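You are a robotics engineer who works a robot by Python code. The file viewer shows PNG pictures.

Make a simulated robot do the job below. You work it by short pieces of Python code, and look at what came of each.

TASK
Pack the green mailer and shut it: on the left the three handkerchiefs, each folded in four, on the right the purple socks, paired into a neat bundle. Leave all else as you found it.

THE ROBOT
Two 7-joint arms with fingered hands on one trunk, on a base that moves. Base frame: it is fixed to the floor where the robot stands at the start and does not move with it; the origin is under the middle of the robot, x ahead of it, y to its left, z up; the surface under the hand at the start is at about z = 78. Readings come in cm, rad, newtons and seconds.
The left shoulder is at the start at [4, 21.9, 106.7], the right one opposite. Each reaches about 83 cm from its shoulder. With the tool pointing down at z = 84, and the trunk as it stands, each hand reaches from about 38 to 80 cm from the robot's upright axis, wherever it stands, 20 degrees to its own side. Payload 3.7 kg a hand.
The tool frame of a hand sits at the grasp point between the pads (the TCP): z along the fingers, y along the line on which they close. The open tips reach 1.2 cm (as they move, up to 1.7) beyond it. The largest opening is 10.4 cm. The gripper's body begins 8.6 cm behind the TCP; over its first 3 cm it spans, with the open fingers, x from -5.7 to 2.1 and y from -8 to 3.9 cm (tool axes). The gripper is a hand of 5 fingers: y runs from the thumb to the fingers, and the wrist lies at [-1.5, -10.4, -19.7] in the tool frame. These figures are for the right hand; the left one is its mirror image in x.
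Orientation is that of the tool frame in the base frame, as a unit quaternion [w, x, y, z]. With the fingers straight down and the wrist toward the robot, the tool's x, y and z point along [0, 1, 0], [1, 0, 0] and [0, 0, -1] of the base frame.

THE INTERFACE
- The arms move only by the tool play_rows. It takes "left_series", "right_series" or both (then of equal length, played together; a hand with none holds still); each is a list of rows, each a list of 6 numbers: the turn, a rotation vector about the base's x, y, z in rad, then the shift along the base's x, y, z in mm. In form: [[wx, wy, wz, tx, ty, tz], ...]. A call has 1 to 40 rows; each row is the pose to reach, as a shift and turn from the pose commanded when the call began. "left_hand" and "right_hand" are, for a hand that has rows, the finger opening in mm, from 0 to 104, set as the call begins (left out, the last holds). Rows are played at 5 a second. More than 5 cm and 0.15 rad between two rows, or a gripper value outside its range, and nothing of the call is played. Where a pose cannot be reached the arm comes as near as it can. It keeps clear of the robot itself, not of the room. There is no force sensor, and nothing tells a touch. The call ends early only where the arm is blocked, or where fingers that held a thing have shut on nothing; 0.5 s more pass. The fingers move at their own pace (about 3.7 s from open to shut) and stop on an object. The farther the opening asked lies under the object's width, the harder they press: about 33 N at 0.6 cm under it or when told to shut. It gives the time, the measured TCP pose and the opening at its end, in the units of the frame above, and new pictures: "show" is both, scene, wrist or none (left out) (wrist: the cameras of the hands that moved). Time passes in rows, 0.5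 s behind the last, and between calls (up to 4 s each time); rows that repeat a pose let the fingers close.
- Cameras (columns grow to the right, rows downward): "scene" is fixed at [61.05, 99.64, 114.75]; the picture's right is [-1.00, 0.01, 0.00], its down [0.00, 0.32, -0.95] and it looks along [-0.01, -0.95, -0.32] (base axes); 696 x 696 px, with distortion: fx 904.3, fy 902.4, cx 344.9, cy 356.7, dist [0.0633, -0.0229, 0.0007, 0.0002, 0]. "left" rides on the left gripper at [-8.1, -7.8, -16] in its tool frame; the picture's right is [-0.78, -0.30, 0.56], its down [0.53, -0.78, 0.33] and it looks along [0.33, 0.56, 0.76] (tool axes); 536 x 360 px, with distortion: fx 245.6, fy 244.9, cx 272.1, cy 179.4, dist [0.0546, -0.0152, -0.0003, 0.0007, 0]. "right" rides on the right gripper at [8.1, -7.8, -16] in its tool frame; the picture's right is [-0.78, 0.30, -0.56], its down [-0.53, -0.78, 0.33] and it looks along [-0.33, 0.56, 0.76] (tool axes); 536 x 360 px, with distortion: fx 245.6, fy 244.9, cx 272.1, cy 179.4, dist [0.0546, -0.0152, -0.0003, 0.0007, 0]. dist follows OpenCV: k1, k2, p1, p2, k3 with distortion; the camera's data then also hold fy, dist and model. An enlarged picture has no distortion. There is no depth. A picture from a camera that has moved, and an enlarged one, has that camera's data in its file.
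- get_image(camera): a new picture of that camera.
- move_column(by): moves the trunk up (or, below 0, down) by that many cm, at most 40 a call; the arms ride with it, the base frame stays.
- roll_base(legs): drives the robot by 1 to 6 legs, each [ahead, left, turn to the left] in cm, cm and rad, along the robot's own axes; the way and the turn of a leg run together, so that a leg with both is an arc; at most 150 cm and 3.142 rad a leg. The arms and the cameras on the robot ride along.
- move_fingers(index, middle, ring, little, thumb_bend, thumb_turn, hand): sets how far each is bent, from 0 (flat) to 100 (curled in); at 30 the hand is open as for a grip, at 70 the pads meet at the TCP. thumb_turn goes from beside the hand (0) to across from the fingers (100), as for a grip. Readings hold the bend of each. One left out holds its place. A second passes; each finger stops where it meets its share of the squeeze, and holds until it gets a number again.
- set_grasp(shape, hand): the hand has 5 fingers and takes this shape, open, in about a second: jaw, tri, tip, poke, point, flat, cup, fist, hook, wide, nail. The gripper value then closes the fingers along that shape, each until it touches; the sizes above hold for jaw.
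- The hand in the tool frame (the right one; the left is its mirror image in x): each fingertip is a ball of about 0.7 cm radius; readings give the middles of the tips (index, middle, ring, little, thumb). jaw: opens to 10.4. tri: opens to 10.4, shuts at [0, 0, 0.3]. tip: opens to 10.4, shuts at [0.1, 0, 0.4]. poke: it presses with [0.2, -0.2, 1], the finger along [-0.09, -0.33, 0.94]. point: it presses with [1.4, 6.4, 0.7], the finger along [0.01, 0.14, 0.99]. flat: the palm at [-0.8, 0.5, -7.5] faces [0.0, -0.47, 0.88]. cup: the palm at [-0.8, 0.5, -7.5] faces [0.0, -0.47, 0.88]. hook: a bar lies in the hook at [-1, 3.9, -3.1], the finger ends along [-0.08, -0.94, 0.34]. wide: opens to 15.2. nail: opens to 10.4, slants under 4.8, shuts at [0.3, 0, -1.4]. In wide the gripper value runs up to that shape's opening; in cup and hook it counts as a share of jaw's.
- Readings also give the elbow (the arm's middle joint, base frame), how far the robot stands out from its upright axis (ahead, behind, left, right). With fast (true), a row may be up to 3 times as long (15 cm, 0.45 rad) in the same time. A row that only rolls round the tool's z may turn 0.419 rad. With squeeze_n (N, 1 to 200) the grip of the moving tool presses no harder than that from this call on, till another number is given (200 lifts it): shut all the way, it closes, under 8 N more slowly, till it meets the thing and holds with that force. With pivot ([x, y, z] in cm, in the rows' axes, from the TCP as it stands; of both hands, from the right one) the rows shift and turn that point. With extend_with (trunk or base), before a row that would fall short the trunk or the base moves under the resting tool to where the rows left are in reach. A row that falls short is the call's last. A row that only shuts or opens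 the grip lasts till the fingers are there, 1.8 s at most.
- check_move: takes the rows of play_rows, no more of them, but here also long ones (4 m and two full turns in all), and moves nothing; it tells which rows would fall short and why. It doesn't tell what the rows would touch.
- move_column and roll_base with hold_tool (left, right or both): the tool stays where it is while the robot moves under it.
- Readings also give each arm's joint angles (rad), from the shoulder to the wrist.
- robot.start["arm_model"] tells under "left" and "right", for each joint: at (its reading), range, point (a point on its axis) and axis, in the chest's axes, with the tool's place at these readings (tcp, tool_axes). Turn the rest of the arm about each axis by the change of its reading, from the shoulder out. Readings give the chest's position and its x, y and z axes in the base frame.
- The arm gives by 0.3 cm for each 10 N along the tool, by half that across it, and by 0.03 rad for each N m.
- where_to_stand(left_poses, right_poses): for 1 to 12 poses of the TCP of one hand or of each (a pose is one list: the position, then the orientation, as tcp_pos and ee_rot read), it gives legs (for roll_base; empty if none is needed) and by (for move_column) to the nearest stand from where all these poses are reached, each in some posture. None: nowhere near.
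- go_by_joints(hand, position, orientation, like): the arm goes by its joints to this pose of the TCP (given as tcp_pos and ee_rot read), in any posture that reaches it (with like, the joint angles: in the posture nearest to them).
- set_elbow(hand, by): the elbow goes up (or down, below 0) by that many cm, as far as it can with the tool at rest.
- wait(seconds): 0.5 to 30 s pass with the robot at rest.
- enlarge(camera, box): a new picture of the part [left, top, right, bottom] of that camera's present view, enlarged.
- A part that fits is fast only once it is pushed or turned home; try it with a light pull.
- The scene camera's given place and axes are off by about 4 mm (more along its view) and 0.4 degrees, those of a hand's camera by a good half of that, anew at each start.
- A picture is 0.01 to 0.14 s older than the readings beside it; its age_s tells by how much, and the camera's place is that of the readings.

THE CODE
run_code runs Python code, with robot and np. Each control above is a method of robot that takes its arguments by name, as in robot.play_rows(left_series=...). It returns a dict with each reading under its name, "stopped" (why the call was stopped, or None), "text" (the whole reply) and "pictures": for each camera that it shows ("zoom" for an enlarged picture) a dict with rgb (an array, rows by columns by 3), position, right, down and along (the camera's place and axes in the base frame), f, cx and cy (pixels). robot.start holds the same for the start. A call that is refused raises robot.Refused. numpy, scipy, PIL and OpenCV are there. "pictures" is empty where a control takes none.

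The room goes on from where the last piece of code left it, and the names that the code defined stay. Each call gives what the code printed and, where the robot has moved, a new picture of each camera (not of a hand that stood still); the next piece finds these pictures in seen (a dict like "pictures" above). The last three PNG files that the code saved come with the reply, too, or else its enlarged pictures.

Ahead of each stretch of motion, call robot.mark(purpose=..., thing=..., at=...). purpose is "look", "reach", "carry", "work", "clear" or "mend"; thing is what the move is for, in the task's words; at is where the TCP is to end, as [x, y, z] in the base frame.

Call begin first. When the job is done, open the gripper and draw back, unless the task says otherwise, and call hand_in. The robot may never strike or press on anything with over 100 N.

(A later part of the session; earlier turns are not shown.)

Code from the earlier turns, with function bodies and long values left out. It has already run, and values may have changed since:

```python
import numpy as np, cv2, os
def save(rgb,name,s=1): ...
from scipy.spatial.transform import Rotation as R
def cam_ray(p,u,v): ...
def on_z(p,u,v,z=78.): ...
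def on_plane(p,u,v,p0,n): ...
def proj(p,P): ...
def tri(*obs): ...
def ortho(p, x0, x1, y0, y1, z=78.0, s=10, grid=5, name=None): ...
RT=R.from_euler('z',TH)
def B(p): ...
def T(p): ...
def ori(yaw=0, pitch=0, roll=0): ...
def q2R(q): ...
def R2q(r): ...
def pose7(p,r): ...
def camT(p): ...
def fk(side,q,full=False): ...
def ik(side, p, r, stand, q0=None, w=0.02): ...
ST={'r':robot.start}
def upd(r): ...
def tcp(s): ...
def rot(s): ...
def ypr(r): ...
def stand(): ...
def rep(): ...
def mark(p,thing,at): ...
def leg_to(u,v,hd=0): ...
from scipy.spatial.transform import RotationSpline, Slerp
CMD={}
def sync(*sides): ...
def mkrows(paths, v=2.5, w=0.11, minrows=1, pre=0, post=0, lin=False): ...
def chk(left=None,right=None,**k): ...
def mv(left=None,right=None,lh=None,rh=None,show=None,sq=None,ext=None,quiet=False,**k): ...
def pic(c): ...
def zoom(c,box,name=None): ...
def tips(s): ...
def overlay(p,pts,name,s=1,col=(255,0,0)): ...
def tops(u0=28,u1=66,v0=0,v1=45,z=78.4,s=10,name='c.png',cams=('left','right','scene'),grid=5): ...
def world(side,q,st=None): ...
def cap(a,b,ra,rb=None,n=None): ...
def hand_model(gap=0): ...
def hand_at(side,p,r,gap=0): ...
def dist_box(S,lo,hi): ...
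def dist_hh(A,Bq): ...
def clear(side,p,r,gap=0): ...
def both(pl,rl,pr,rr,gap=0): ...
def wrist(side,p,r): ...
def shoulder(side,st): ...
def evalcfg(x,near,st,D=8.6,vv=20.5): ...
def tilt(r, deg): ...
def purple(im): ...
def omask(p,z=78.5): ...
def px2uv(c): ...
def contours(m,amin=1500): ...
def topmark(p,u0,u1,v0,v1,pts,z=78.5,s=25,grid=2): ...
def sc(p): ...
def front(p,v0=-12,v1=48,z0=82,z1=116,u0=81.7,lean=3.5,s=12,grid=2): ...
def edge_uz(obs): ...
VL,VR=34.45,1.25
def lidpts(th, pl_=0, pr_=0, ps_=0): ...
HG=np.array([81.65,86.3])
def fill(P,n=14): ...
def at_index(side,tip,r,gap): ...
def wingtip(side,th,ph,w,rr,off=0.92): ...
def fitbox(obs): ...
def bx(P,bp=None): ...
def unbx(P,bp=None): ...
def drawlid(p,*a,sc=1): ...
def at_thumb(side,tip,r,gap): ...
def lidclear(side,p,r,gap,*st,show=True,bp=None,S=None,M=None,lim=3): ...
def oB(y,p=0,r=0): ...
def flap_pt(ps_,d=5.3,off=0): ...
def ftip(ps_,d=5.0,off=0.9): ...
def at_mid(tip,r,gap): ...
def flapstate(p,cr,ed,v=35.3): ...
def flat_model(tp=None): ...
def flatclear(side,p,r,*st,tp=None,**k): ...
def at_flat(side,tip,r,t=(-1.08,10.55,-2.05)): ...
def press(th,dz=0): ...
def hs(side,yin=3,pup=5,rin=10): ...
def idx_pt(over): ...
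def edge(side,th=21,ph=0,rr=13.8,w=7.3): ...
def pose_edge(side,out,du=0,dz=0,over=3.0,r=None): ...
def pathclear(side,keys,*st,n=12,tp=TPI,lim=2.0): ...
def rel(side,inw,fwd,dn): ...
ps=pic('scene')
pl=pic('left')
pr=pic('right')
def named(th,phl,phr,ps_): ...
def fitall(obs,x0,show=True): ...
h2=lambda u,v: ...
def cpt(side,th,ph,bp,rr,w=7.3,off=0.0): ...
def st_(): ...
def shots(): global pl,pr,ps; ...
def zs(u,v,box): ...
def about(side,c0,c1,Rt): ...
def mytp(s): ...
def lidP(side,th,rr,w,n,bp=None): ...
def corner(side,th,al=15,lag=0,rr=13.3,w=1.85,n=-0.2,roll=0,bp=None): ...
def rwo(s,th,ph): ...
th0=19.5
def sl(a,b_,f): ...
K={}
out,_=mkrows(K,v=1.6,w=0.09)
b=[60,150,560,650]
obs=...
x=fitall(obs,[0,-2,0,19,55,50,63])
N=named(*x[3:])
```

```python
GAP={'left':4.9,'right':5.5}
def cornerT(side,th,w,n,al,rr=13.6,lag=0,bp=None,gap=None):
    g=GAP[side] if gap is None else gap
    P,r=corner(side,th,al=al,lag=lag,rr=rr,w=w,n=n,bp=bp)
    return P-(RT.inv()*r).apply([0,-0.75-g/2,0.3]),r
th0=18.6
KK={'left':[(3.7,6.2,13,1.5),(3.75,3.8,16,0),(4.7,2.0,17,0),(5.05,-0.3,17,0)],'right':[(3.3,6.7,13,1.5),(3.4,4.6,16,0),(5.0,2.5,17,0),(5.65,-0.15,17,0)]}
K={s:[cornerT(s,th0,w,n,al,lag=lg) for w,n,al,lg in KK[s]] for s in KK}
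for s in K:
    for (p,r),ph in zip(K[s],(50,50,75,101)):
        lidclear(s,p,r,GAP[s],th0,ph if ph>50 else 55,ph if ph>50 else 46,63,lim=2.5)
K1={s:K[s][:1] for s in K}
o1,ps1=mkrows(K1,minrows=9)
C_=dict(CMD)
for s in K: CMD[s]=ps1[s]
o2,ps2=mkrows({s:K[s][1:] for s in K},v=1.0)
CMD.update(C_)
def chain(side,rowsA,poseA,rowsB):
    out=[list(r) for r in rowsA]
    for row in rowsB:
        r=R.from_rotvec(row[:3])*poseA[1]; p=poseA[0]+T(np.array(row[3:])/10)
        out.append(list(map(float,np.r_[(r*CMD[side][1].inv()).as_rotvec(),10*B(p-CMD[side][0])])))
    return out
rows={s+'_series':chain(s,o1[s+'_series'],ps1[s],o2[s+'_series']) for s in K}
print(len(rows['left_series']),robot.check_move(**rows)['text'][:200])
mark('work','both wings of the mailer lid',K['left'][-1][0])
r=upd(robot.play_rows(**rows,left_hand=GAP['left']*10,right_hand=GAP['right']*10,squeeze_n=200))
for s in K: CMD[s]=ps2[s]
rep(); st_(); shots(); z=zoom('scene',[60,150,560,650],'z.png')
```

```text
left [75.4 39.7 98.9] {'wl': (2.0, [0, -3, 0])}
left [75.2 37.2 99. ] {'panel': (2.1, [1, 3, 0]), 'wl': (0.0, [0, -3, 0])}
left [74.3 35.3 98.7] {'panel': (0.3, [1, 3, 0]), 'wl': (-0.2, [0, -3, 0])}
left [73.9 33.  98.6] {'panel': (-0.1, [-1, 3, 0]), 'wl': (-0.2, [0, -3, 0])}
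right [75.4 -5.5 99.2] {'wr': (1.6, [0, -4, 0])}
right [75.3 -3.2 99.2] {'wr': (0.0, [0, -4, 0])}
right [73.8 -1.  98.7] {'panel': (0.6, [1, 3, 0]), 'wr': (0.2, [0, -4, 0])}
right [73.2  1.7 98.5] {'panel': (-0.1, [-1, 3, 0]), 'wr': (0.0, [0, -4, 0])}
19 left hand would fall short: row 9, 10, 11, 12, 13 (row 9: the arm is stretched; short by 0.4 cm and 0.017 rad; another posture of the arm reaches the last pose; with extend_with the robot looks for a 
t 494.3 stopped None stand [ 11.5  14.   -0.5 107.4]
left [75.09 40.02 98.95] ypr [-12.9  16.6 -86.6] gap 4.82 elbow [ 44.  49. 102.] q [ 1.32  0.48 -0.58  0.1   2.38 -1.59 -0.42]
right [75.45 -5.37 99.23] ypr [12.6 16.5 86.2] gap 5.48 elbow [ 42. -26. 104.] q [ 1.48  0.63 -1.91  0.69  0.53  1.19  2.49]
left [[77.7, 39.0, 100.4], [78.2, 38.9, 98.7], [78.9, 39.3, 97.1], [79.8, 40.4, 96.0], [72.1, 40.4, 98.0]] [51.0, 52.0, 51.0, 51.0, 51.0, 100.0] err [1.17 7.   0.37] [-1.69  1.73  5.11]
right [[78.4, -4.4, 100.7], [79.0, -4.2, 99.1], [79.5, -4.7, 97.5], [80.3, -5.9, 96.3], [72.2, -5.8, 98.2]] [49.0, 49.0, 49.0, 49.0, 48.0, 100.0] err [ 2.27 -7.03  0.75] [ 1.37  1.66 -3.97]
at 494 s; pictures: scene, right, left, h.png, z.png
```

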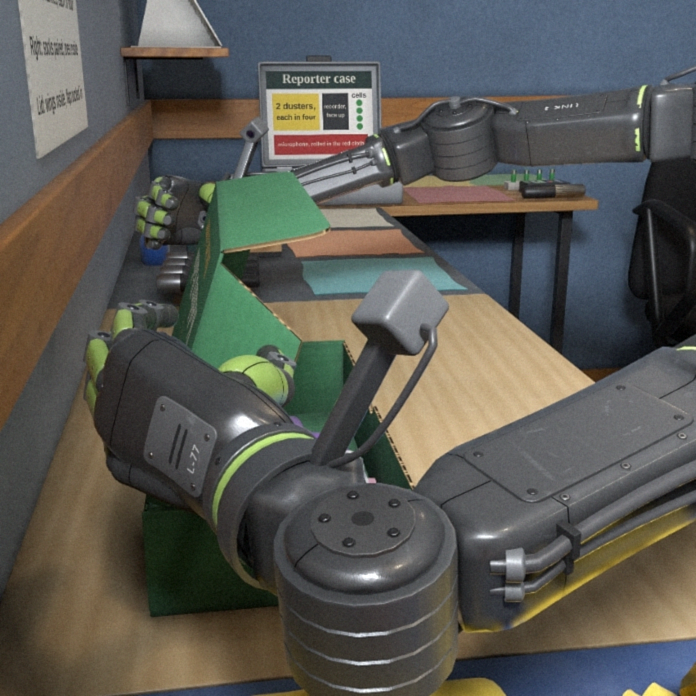

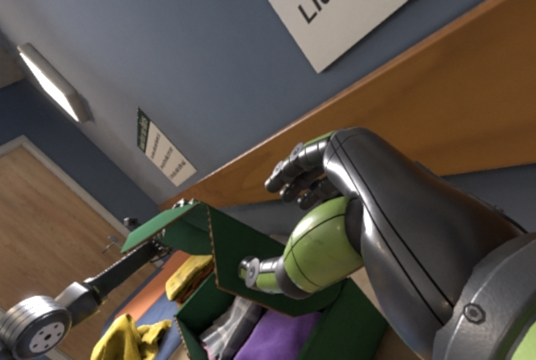

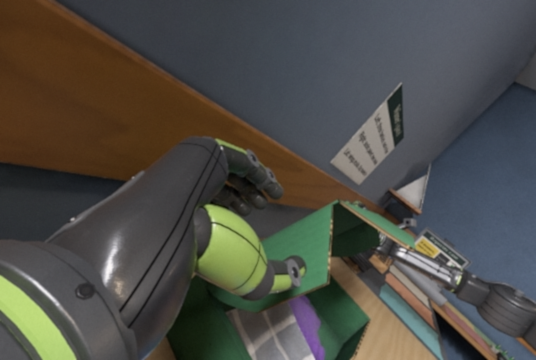

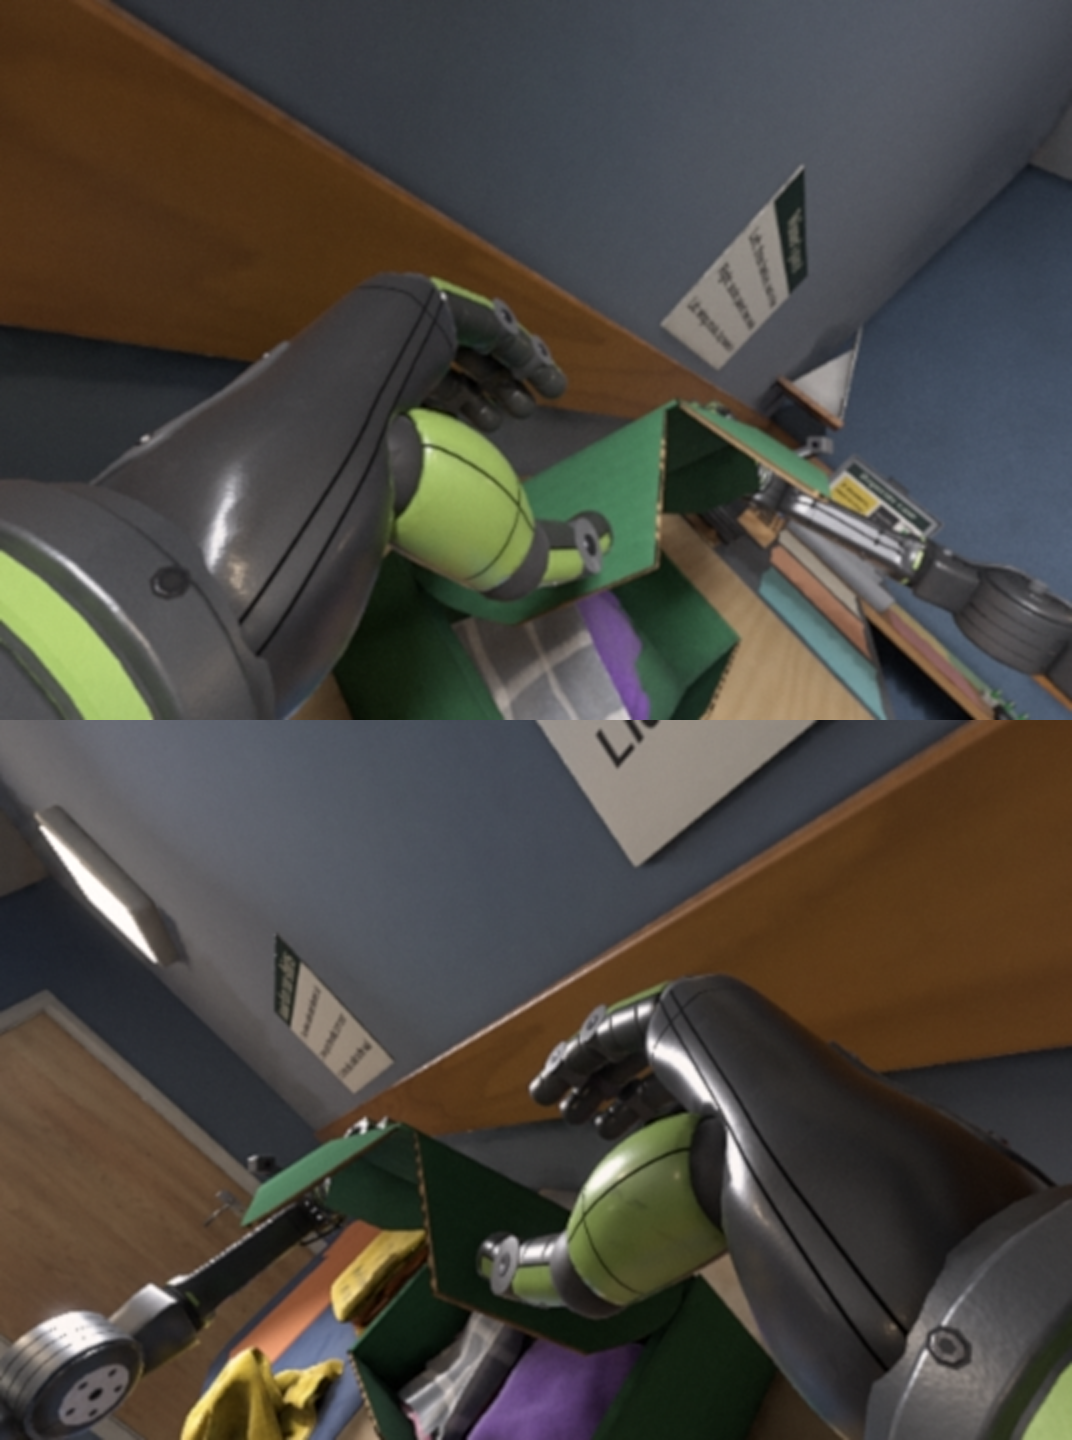

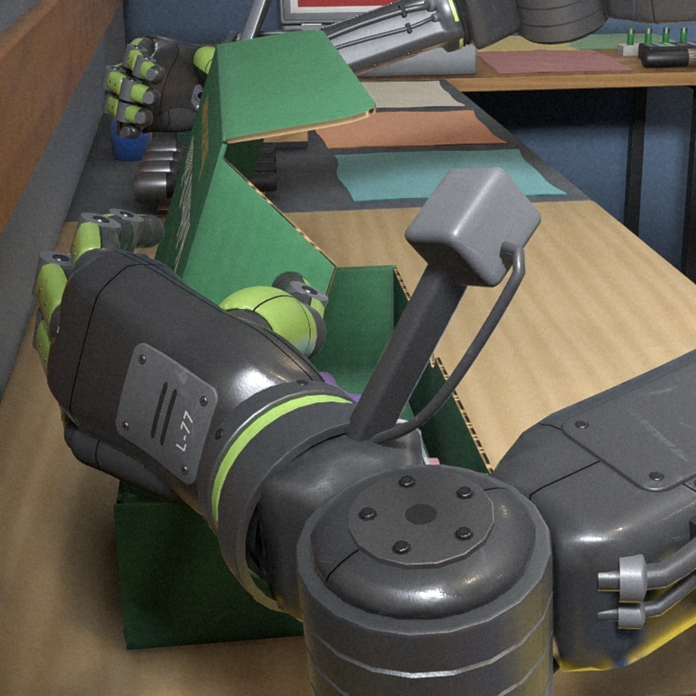

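```python
print(r['text'][:500])
sync()
KK={'left':[(3.75,3.8,11.5,0),(4.7,2.0,13.5,0),(5.05,-0.3,16,0)],'right':[(3.4,4.6,13,0),(5.0,2.5,15,0),(5.65,-0.15,17,0)]}
K={s:[cornerT(s,th0,w,n,al,lag=lg) for w,n,al,lg in KK[s]] for s in KK}
c=chk(K['left'],K['right'],v=1.0)
K2={s:[cornerT(s,th,KK[s][-1][0],KK[s][-1][1],al) for th,al in((32,17.5),(45,19),(59,21))] for s in KK}
c=chk(K['left']+K2['left'],K['right']+K2['right'],v=1.5)
for s in K2:
    for (p,r_),th in zip(K2[s],(32,45,59)):
        lidclear(s,p,r_,GAP[s],th,102,100,63,lim=3); print('   wrist',(p+(RT.inv()*r_).apply([1.5*(1 if s=='left' else -1),-10.4,-19.7])).round(0))
```

```text
t: 494.3
left_tcp_pos: [68.35, 50.68, 98.95]
left_ee_rot: [0.538, 0.596, 0.417, -0.427]
left_finger_gap: 4.82
left_shape: jaw
left_bend: [51.0, 52.0, 51.0, 51.0, 51.0, 100.0]
left_fingertips: [[-0.59, 3.09, 0.35], [1.11, 3.07, 0.43], [2.84, 3.21, 0.05], [4.22, 3.43, -1.18], [0.03, -3.14, 0.3]]
left_joint angles: [1.316, 0.475, -0.576, 0.101, 2.377, -1.593, -0.417]
left_elbow: [36.12, 54.7, 101.79]
left hand out of reach, approached as far as the arm can: row 9 (row 9: the arm is stretched; short
10 rows: every row is in reach
left fingertips at the last pose, as now bent (base frame): [[70.7, 42.7, 100.1], [71.3, 42.8, 98.5], [72.0, 43.1, 97.0], [72.8, 44.4, 95.8], [65.0, 43.8, 97.6]]
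right fingertips at the last pose, as now bent (base frame): [[74.6, 14.2, 100.1], [75.2, 14.3, 98.5], [75.9, 14.0, 96.9], [77.1, 13.0, 95.8], [68.9, 11.3, 97.4]]
14 rows: every row is in reach
left fingertips at the last pose, as now bent (base frame): [[62.7, 41.1, 94.3], [64.2, 41.3, 93.5], [65.7, 41.7, 92.8], [67.1, 43.1, 92.6], [59.9, 43.1, 89.0]]
right fingertips at the last pose, as now bent (base frame): [[66.5, 13.5, 94.3], [68.0, 13.8, 93.5], [69.6, 13.6, 92.7], [71.2, 12.7, 92.6], [64.1, 10.6, 88.5]]
left [71.2 33.  96.8] {'panel': (-0.1, [-1, 3, 0]), 'wl': (-0.1, [0, -3, 0]), 'flap': (2.6, [1, 3, 0])}
   wrist [69. 55. 93.]
left [69.1 33.  94.6] {'panel': (-0.1, [-1, 3, 0]), 'wl': (-0.1, [0, -3, 0]), 'flap': (2.6, [1, 3, 0])}
   wrist [68. 55. 91.]
left [67.4 32.9 91.6] {'panel': (-0.2, [1, 3, 0]), 'wl': (-0.1, [0, -3, 0]), 'flap': (2.6, [1, 3, 0]), 'wallL': (1.7, [0, -4, -1])}
   wrist [68. 55. 89.]
right [70.5  1.7 96.7] {'panel': (-0.1, [-1, 3, 0]), 'wr': (-0.1, [0, -4, 0]), 'flap': (2.6, [1, 3, 0])}
   wrist [ 68. -20.  93.]
right [68.4  1.8 94.3] {'panel': (-0.1, [-1, 3, 0]), 'wr': (-0.1, [0, -4, 0]), 'flap': (2.6, [1, 3, 0])}
   wrist [ 67. -20.  91.]
right [66.8  2.  91.4] {'panel': (-0.2, [1, 3, 0]), 'wr': (-0.1, [0, -4, 0]), 'flap': (2.6, [1, 3, 0]), 'wallR': (1.2, [0, -4, -1]), 'front': (2.5, [0, -4, -1])}
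   wrist [ 66. -20.  88.]
at 494 s; pictures: scene
```

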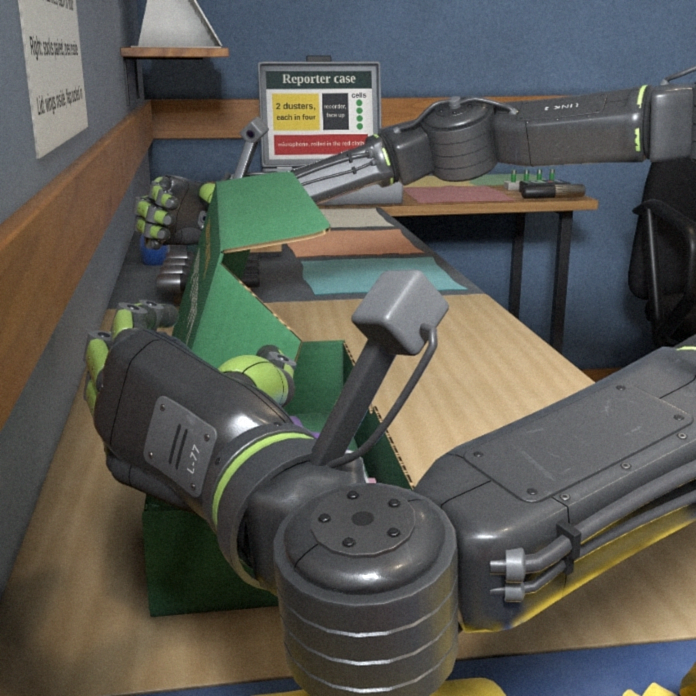

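```python
mark('work','both wings of the mailer lid',K['left'][-1][0])
mv(left=K['left'],right=K['right'],v=1.0)
st_(); shots(); z=zoom('scene',[60,150,560,650],'z.png')
```

```text
t 496.9 stopped None stand [ 11.5  14.   -0.5 107.4]
left [73.86 33.11 98.64] ypr [-17.5  17.9 -84.6] gap 4.92 elbow [41. 50. 96.] q [ 1.07  0.52 -0.5   0.66  2.36 -1.35 -0.26]
right [73.11  1.53 98.51] ypr [17.4 17.8 84.3] gap 5.6 elbow [ 42. -26. 105.] q [ 1.5   0.63 -1.89  0.92  0.51  1.05  2.39]
left [[76.4, 31.9, 100.1], [76.9, 31.8, 98.5], [77.7, 32.1, 96.9], [78.6, 33.2, 95.8], [70.8, 33.7, 97.6]] [51.0, 52.0, 51.0, 51.0, 53.0, 100.0] err [-0.07  0.03  0.05] [ 0.12 -0.07  0.14]
right [[75.9, 2.8, 100.1], [76.5, 2.9, 98.5], [77.2, 2.5, 96.9], [78.1, 1.3, 95.7], [69.8, 0.8, 97.4]] [49.0, 49.0, 49.0, 49.0, 47.0, 100.0] err [-0.07 -0.13  0.03] [-0.09 -0.05  0.29]
at 497 s; pictures: scene, right, left, h.png, z.png
```

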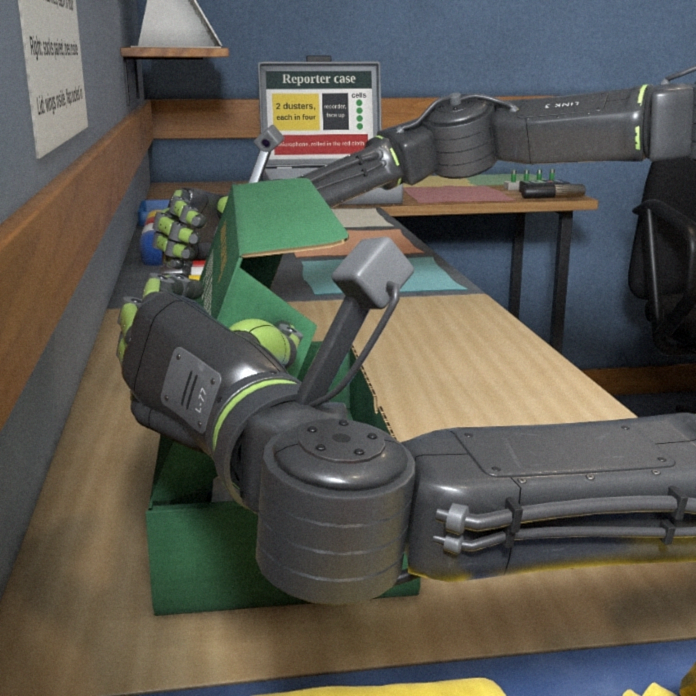

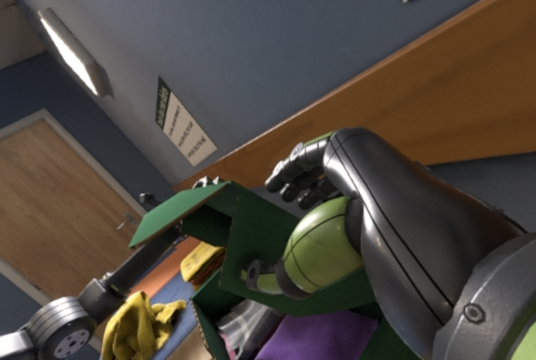

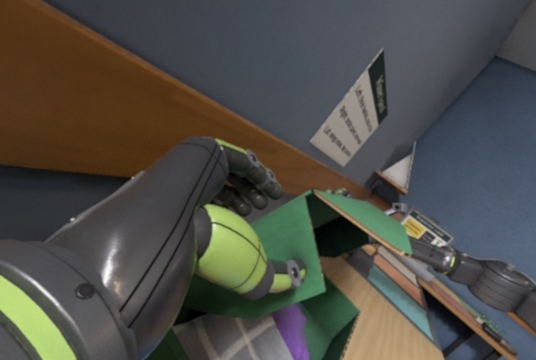

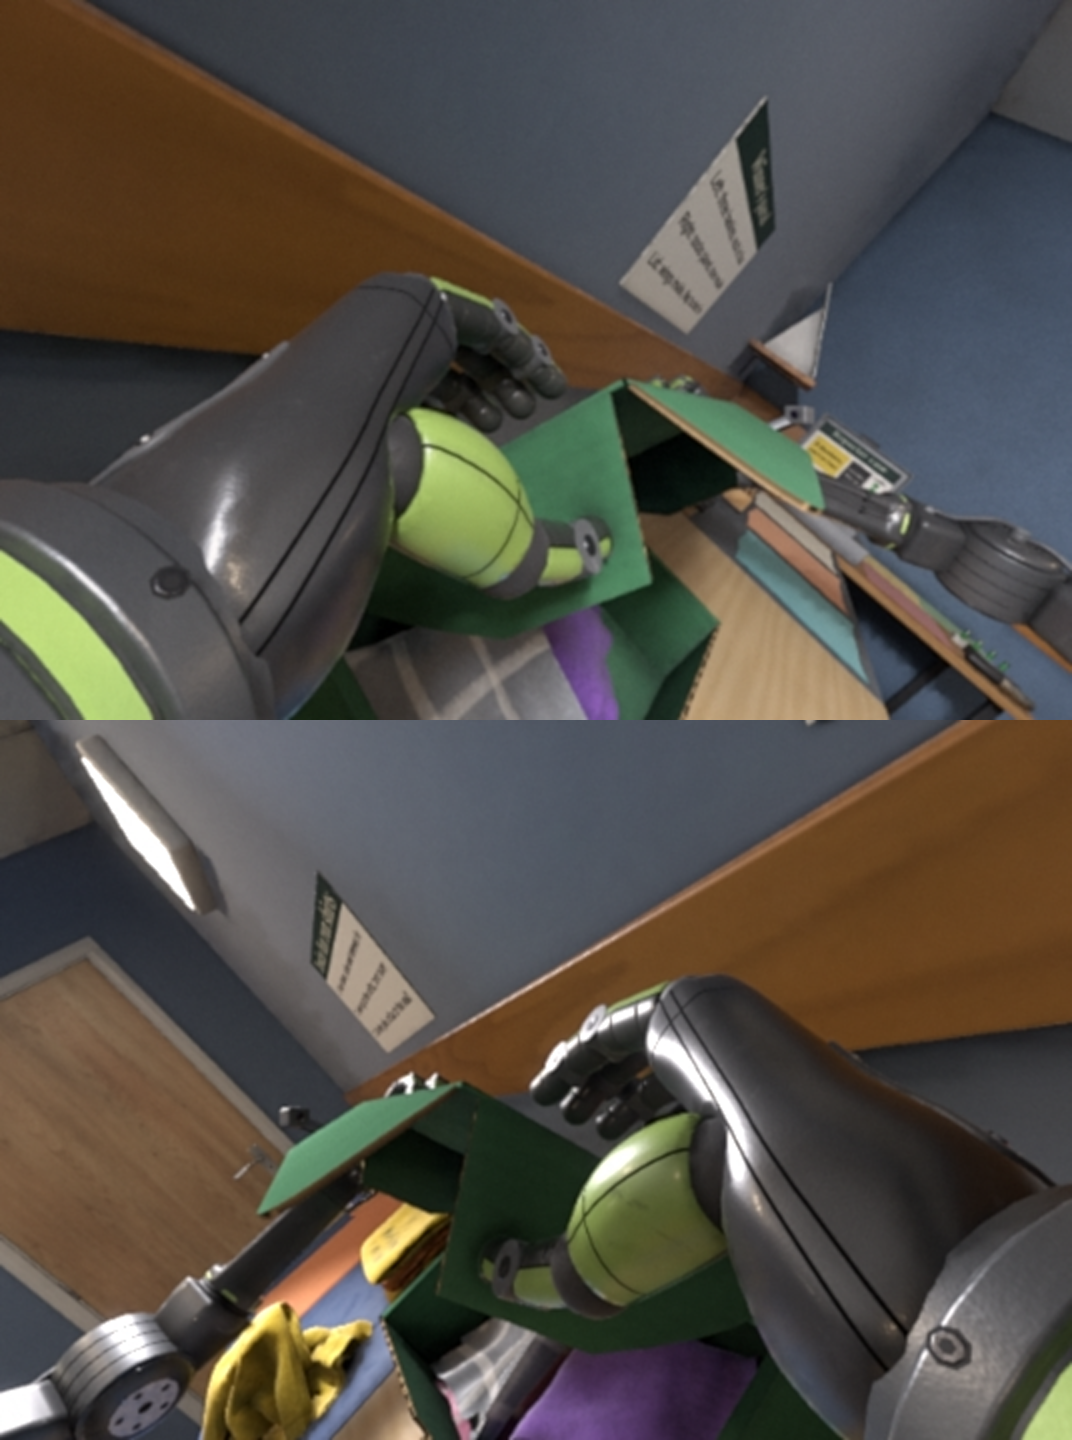

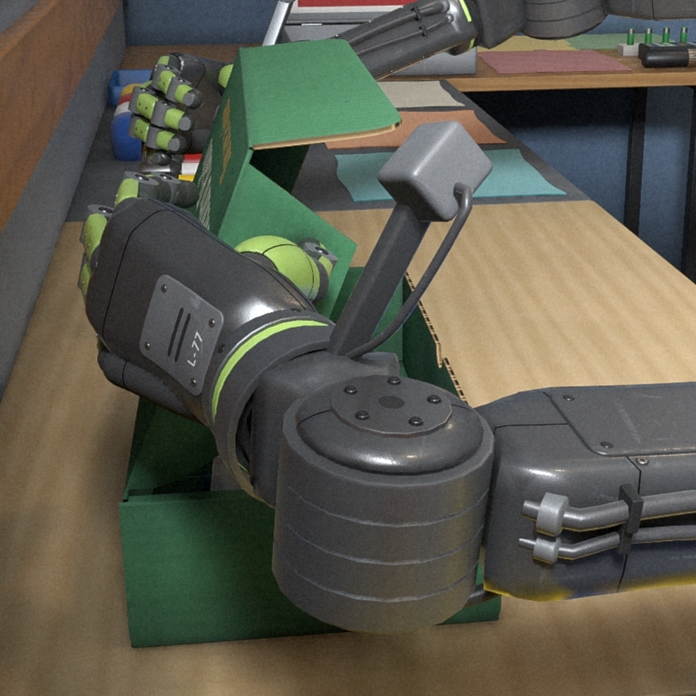

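```python
b=[60,150,560,650]
obs=[(ps,'BLb',zs(131,647,b)),(ps,'FLb',zs(499,618,b)),(ps,'BLt',zs(119,502,b)),(ps,'FRt',zs(402,267,b)),(ps,'cL',zs(251,147,b)),(ps,'cR',zs(238,48,b)),(ps,'wL',zs(356,244,b)),(ps,'fL',zs(396,124,b)),
 (pl,'cL',h2(627,379)),(pl,'wL',h2(651,582)),(pl,'FRt',h2(719,622)),(pr,'cR',h2(461,362)),(pr,'wR',h2(438,575)),(pr,'FLt',h2(384,598))]
x=fitall(obs,[0,-2,0,19,100,100,63]); BP=list(x[:3])
rwo('left',x[3],x[4]); rwo('right',x[3],x[5])
def rwn(s,th):
    t=np.radians(th); er=np.array([-np.sin(t),0,np.cos(t)]); en=np.array([-np.cos(t),0,-np.sin(t)]); sg=1 if s=='left' else -1
    Q=unbx(tips(s))-[HG[0],VL if s=='left' else VR,HG[1]]; print(s,'r,w,n',np.c_[Q@er,Q@en,Q[:,1]*sg].round(1).tolist())
rwn('left',x[3]); rwn('right',x[3])
save(np.vstack([drawlid(pl,*x[3:],sc=2),drawlid(pr,*x[3:],sc=2)]),'h.png')
```

```text
BP [-1.14 -2.16 -0.28] theta 21.8 phiL 112.0 phiR 109.4 psi 62.2
[('BLb', 0.33), ('FLb', 0.3), ('BLt', 0.22), ('FRt', 0.18), ('cL', 0.26), ('cR', 0.34), ('wL', 0.37), ('fL', 0.24), ('cL', 0.33), ('wL', 0.21), ('FRt', 0.49), ('cR', 0.58), ('wR', 0.28), ('FLt', 0.81)]
left r,w,off [[14.1, -1.0, -2.7], [12.4, -0.9, -2.8], [10.7, -1.1, -2.5], [9.3, -2.0, -1.6], [13.8, 4.1, 1.1]] edge [68.4 31.5 96.6]
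right r,w,off [[14.0, -1.3, -2.5], [12.3, -1.2, -2.6], [10.6, -1.4, -2.2], [9.2, -2.2, -1.3], [13.8, 4.3, 1.7]] edge [67.7  3.4 96.6]
left r,w,n [[14.1, -2.0, -2.2], [12.4, -1.8, -2.2], [10.7, -2.0, -1.9], [9.3, -2.5, -0.8], [13.8, 4.2, -0.5]]
right r,w,n [[14.0, -2.1, -1.9], [12.3, -2.1, -2.1], [10.6, -2.1, -1.7], [9.2, -2.5, -0.5], [13.8, 4.6, 0.2]]
at 497 s; pictures: h.png
```

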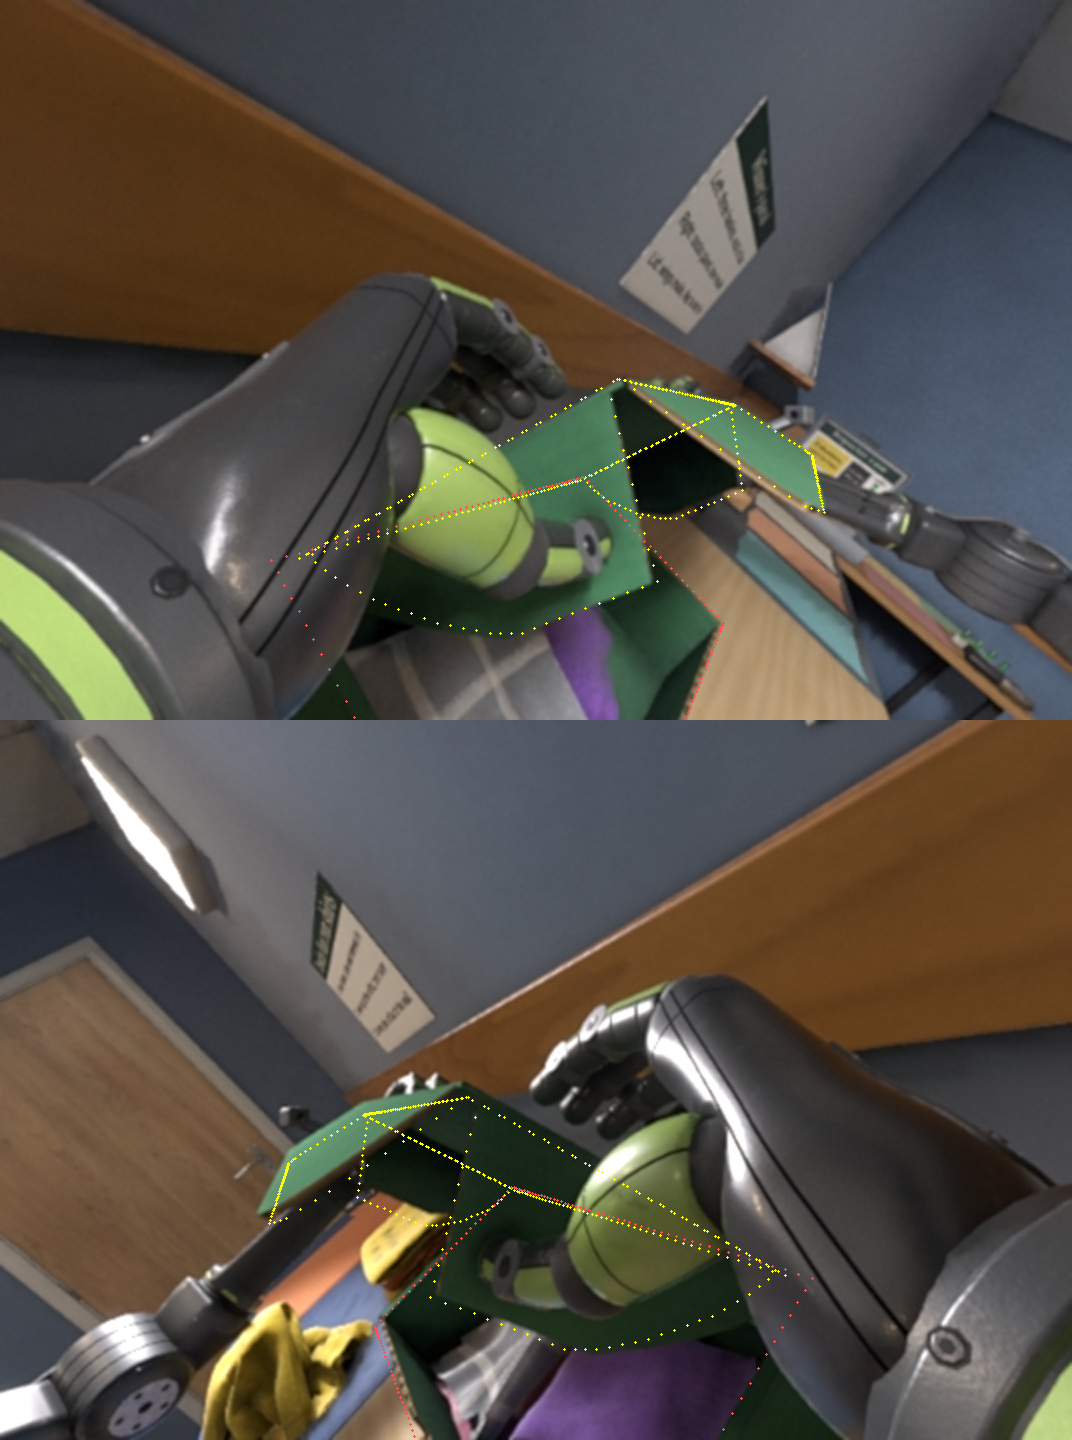

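```python
zr=zoom('right',[90,220,250,380],'zr.png'); zsn=zoom('scene',[396,396,696,696],'zs.png')
for zz in (80,82,84,86): print(zz,[on_z(ps,u,v,zz).round(1).tolist() for u,v in((400,680),(495,683),(660,672))])
```

```text
Traceback (most recent call last):
  File "code212", line 1, in <module>
    zr=zoom('right',[90,220,250,380],'zr.png'); zsn=zoom('scene',[396,396,696,696],'zs.png')
  File "code6", line 52, in zoom
    p=camT(robot.enlarge(camera=c,box=[int(b) for b in box])['pictures']['zoom'])
           ~~~~~~~~~~~~~^^^^^^^^^^^^^^^^^^^^^^^^^^^^^^^^^^^^
Refused: 380 is not a number from 0 to 360
at 497 s; pictures: none, as the robot has not moved
```

```python
zr=zoom('right',[90,200,250,360],'zr.png'); zsn=zoom('scene',[396,396,696,696],'zs.png')
for zz in (80,82,84,86): print(zz,[on_z(ps,u,v,zz).round(1).tolist() for u,v in((400,680),(495,683),(660,672))])
```

```text
80 [[64.9, 46.4, 80.0], [59.6, 47.5, 80.0], [49.7, 48.0, 80.0]]
82 [[65.5, 48.9, 82.0], [60.5, 49.9, 82.0], [51.2, 50.3, 82.0]]
84 [[66.1, 51.4, 84.0], [61.4, 52.3, 84.0], [52.6, 52.7, 84.0]]
86 [[66.7, 53.9, 86.0], [62.3, 54.8, 86.0], [54.1, 55.1, 86.0]]
at 497 s; pictures: zr.png, zs.png
```

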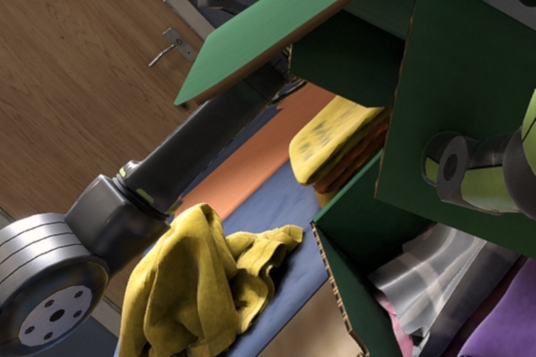

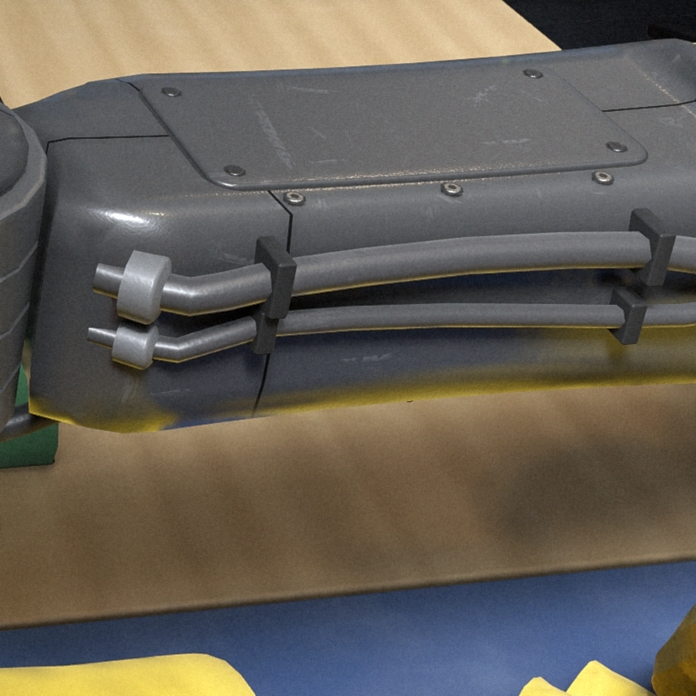

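```python
print('stack corner',tri((zsn,215,657),(zr,303,170)),tri((zsn,215,657),(zr,298,160)))
print('shirt tip',tri((zsn,595,661),(zr,302,229)))
for v in (48,52,56,60,64):
    o,d=cam_ray(zr,205,205); print(v,(o+d*(v-o[1])/d[1]).round(1), end=' ')
    o,d=cam_ray(zr,292,143); print((o+d*(v-o[1])/d[1]).round(1))
q=np.array(ST['r']['left_joint angles']); P_,O_,pts,axs=fk('left',q,True); s0=stand(); Rc=R.from_euler('z',s0[2],degrees=True)
print((Rc.apply(pts)+[s0[0],s0[1],s0[3]]).round(1), Rc.apply(axs).round(2))
```

```text
stack corner (array([63.  , 53.84, 85.25]), [0.79, 0.79]) (array([63.35, 54.97, 86.19]), [0.73, 0.73])
shirt tip (array([56.48, 53.23, 82.18]), [3.66, 3.66])
48 [55.8 48.  91. ] [65.1 48.  89.6]
52 [55.  52.  90.1] [64.9 52.  88.6]
56 [54.3 56.  89.2] [64.8 56.  87.7]
60 [53.6 60.  88.3] [64.6 60.  86.7]
64 [52.8 64.  87.4] [64.4 64.  85.7]
[[ 15.5  28.8 107.5]
 [ 15.5  35.6 107.5]
 [ 22.8  40.3 103.5]
 [ 41.1  50.3  95.6]
 [ 50.4  52.7  94.8]
 [ 70.1  55.2  96.2]
 [ 71.8  50.   96.8]] [[-0.01 -1.   -0.  ]
 [ 0.48 -0.01  0.88]
 [-0.77 -0.49  0.42]
 [ 0.14 -0.76 -0.63]
 [-0.99 -0.12 -0.07]
 [-0.08  0.09  0.99]
 [-0.33  0.94 -0.11]]
at 497 s; pictures: none, as the robot has not moved
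```

```python
def grip(side,th,al,roll,nt,rr=13.8,wf=-0.85,lag=0,bp=None):
    _,r=corner(side,th,al=al,lag=lag,roll=roll,bp=bp); tp=(RT.inv()*r).apply(np.array(ST['r'][side+'_fingertips']))
    O=lidP(side,th,0,0,0,bp); E=np.array([lidP(side,th,*e,bp)-O for e in np.eye(3)]); Q=tp@E.T
    c=np.array([rr-Q[4,0], wf-Q[:3,1].max(), nt-Q[4,2]])
    return O+c@E, r, (Q+c).round(1)
K2={}
for s,seqs in(('left',[(31,16,4,-0.3,-1.1),(44,17,10,-0.2,-0.85),(59,18,17,-0.1,-0.85)]),('right',[(31,17,3,0.15,-1.2),(44,17,8,0.2,-0.85),(59,18,13,0.3,-0.85)])):
    K2[s]=[]
    for th,al,ro,nt,wf in seqs:
        p,r_,Q=grip(s,th,al,ro,nt,wf=wf); K2[s].append((p,r_))
        lidclear(s,p,r_,GAP[s],th,105,103,63,lim=2.5); print('   wrist',(p+(RT.inv()*r_).apply([1.5*(1 if s=='left' else -1),-10.4,-19.7])).round(1),Q.tolist())
c=chk(K2['left'],K2['right'],v=1.0,w=0.07)
q=ST['r']['left_joint angles']
for p,r_ in K2['left']:
    q,e,el=ik('left',p,r_,stand(),q); print(q.round(2),el.round(1))
```

```text
left [71.2 33.3 97.2] {'panel': (0.1, [1, 3, 0]), 'wl': (0.1, [0, -3, 0])}
   wrist [67.7 55.2 94.9] [[14.3, -1.1, -2.1], [12.6, -1.1, -2.0], [10.9, -1.3, -1.6], [9.6, -1.9, -0.4], [13.8, 5.0, -0.3]]
left [68.9 33.4 94.8] {'panel': (-0.1, [1, 3, 0]), 'wl': (0.3, [0, -3, 0])}
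   wrist [64.7 55.3 93.6] [[14.1, -0.9, -2.1], [12.4, -0.8, -1.9], [10.7, -1.1, -1.3], [9.6, -1.7, 0.1], [13.8, 5.2, -0.2]]
left [67.1 33.5 91.7] {'panel': (-0.1, [1, 3, 0]), 'wl': (0.3, [-3, 3, 0]), 'wallL': (1.9, [0, -3, 0])}
   wrist [61.3 55.1 91. ] [[13.8, -0.9, -2.1], [12.2, -0.8, -1.7], [10.6, -1.1, -0.9], [9.6, -1.7, 0.6], [13.8, 5.2, -0.1]]
right [70.4  1.6 97.1] {'panel': (0.2, [-1, 3, 0]), 'wr': (0.4, [0, -4, 0])}
   wrist [ 66.6 -20.3  94.6] [[14.3, -1.2, -1.9], [12.6, -1.3, -2.0], [10.9, -1.4, -1.4], [9.5, -1.9, -0.2], [13.8, 5.5, 0.2]]
right [68.   1.6 94.5] {'panel': (-0.2, [-1, 3, 0]), 'wr': (0.3, [-4, 3, -1])}
   wrist [ 63.5 -20.2  92.8] [[14.1, -0.8, -1.9], [12.4, -0.9, -1.8], [10.8, -1.0, -1.1], [9.5, -1.5, 0.2], [13.8, 5.8, 0.2]]
right [66.3  1.5 91.4] {'panel': (-0.2, [-1, 3, 0]), 'wr': (0.3, [-3, 3, 0]), 'wallR': (1.4, [0, -4, 0]), 'front': (2.2, [0, -4, -1])}
   wrist [ 61.  -20.1  89.9] [[13.9, -0.8, -1.9], [12.2, -0.9, -1.7], [10.6, -1.0, -0.9], [9.5, -1.6, 0.6], [13.8, 5.8, 0.3]]
12 rows: every row is in reach
left fingertips at the last pose, as now bent (base frame): [[62.7, 41.7, 94.2], [64.1, 42.4, 93.4], [65.4, 43.3, 92.7], [66.3, 45.0, 92.7], [59.4, 43.4, 89.0]]
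right fingertips at the last pose, as now bent (base frame): [[66.4, 13.0, 94.1], [68.0, 12.8, 93.4], [69.5, 12.3, 92.7], [70.9, 11.0, 92.6], [63.4, 10.2, 88.4]]
[ 0.93  0.57 -0.44  0.86  2.36 -1.3  -0.44] [38.6 51.8 92.8]
[ 0.78  0.62 -0.36  1.06  2.34 -1.23 -0.64] [35.6 53.3 90.2]
[ 0.61  0.63 -0.25  1.21  2.31 -1.16 -0.92] [32.2 53.7 87.3]
at 497 s; pictures: scene
```

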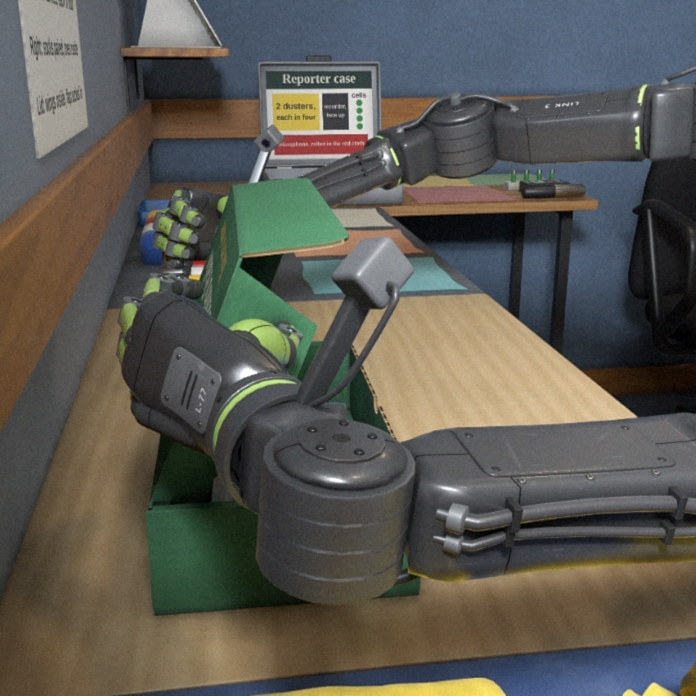

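```python
K2={}
for s,seqs in(('left',[(31,21,3,-0.3,-1.1),(44,29,6,-0.15,-0.85),(60,39,8,0.0,-0.85)]),('right',[(31,20,2,0.15,-1.2),(44,26,4,0.2,-0.85),(60,33,5,0.3,-0.85)])):
    K2[s]=[]
    for th,al,ro,nt,wf in seqs:
        p,r_,Q=grip(s,th,al,ro,nt,wf=wf); K2[s].append((p,r_))
        lidclear(s,p,r_,GAP[s],th,105,103,63,lim=2.5); print('   wrist',(p+(RT.inv()*r_).apply([1.5*(1 if s=='left' else -1),-10.4,-19.7])).round(1),Q.tolist())
c=chk(K2['left'],K2['right'],v=1.0,w=0.07)
q=ST['r']['left_joint angles']
for p,r_ in K2['left']:
    q,e,el=ik('left',p,r_,stand(),q); print(q.round(2),el.round(1))
```

```text
left [71.3 33.  97.3] {'panel': (0.2, [1, 3, 0]), 'wl': (0.1, [0, -3, 0])}
   wrist [69.7 55.2 95.6] [[14.3, -1.1, -2.6], [12.6, -1.1, -2.6], [10.9, -1.4, -2.2], [9.6, -2.0, -1.0], [13.8, 4.9, -0.3]]
left [69.1 32.8 95. ] {'panel': (-0.1, [1, 3, 0]), 'wl': (0.1, [0, -3, 0])}
   wrist [69.3 55.1 95.9] [[14.1, -0.9, -3.3], [12.4, -0.8, -3.2], [10.7, -1.2, -2.7], [9.4, -1.9, -1.6], [13.8, 4.7, -0.1]]
left [67.4 32.5 92. ] {'panel': (-0.1, [-1, 3, 0]), 'wl': (0.1, [0, -3, 0])}
   wrist [68.6 54.3 96.5] [[13.8, -0.9, -4.0], [12.2, -0.8, -3.9], [10.5, -1.2, -3.4], [9.2, -2.1, -2.4], [13.8, 4.1, 0.0]]
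right [70.5  1.8 97.1] {'panel': (0.2, [-1, 3, 0]), 'wr': (0.4, [0, -4, 0])}
   wrist [ 67.8 -20.3  94.9] [[14.3, -1.2, -2.2], [12.6, -1.3, -2.3], [10.9, -1.4, -1.9], [9.5, -2.0, -0.7], [13.8, 5.4, 0.2]]
right [68.2  2.1 94.7] {'panel': (-0.2, [-1, 3, 0]), 'wr': (0.5, [0, -4, 0])}
   wrist [ 67.2 -20.2  94.3] [[14.2, -0.8, -2.9], [12.5, -0.9, -2.9], [10.8, -1.1, -2.4], [9.5, -1.8, -1.2], [13.8, 5.4, 0.2]]
right [66.5  2.4 91.5] {'panel': (-0.2, [-1, 3, 0]), 'wr': (0.4, [0, -4, 0]), 'wallR': (1.8, [0, -4, 0])}
   wrist [ 66.6 -19.8  93.5] [[14.0, -0.8, -3.5], [12.3, -0.9, -3.5], [10.7, -1.1, -3.0], [9.4, -1.9, -1.9], [13.8, 5.0, 0.3]]
13 rows: every row is in reach
left fingertips at the last pose, as now bent (base frame): [[62.8, 39.8, 94.0], [64.2, 40.2, 93.2], [65.8, 40.8, 92.6], [67.2, 42.1, 92.8], [59.9, 43.5, 89.7]]
right fingertips at the last pose, as now bent (base frame): [[65.9, 14.5, 94.0], [67.5, 14.6, 93.2], [69.1, 14.4, 92.6], [70.8, 13.5, 92.7], [63.8, 10.3, 88.9]]
[ 1.04  0.52 -0.49  0.69  2.34 -1.44 -0.47] [40.7 50.5 95. ]
[ 1.03  0.54 -0.5   0.74  2.29 -1.51 -0.68] [40.3 51.  94.7]
[ 1.    0.57 -0.52  0.84  2.21 -1.54 -0.92] [39.5 51.8 94.2]
at 497 s; pictures: scene
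```

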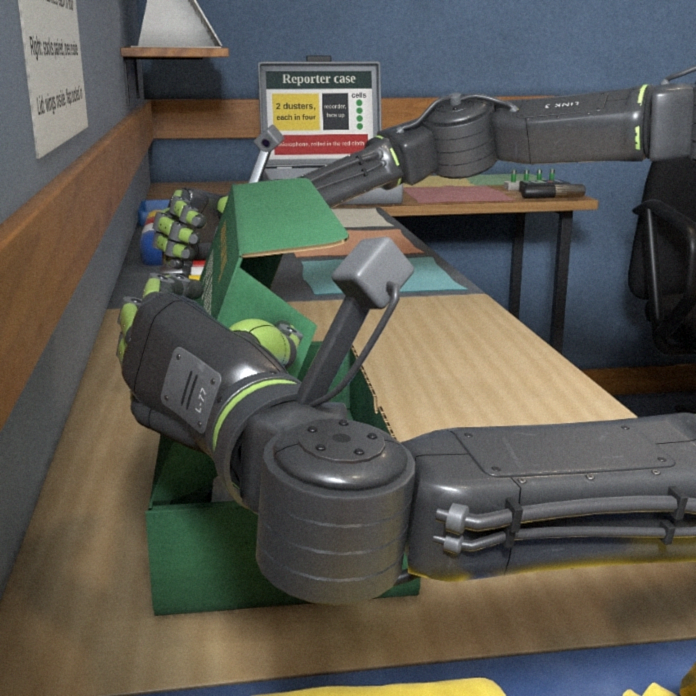

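```python
mark('work','mailer lid with its wings',K2['left'][-1][0])
mv(left=K2['left'],right=K2['right'],v=1.0,w=0.07)
st_(); shots(); z=zoom('scene',[100,250,500,650],'z.png')
```

```text
t 500.0 stopped None stand [ 11.5  14.   -0.5 107.4]
left [67.25 32.43 92.09] ypr [-54.4  38.8 -39.4] gap 4.92 elbow [39. 52. 94.] q [ 0.99  0.59 -0.53  0.87  2.22 -1.53 -0.91]
right [66.4   2.26 91.73] ypr [48.6 44.7 44.4] gap 5.56 elbow [ 40. -28. 104.] q [ 1.44  0.71 -1.84  1.09  0.29  1.12  1.68]
left [[68.2, 30.1, 94.2], [69.5, 30.3, 93.2], [71.1, 30.7, 92.7], [72.7, 31.7, 92.9], [65.6, 34.3, 89.8]] [51.0, 51.0, 51.0, 51.0, 52.0, 100.0] err [-0.15 -0.04  0.1 ] [ 0.27 -0.    0.21]
right [[67.4, 4.5, 94.3], [68.9, 4.4, 93.4], [70.3, 3.8, 92.6], [71.9, 2.5, 92.6], [64.7, 0.6, 89.1]] [48.0, 49.0, 51.0, 51.0, 48.0, 100.0] err [-0.05 -0.17  0.19] [ 0.05 -0.09 -0.02]
at 500 s; pictures: scene, right, left, h.png, z.png
```

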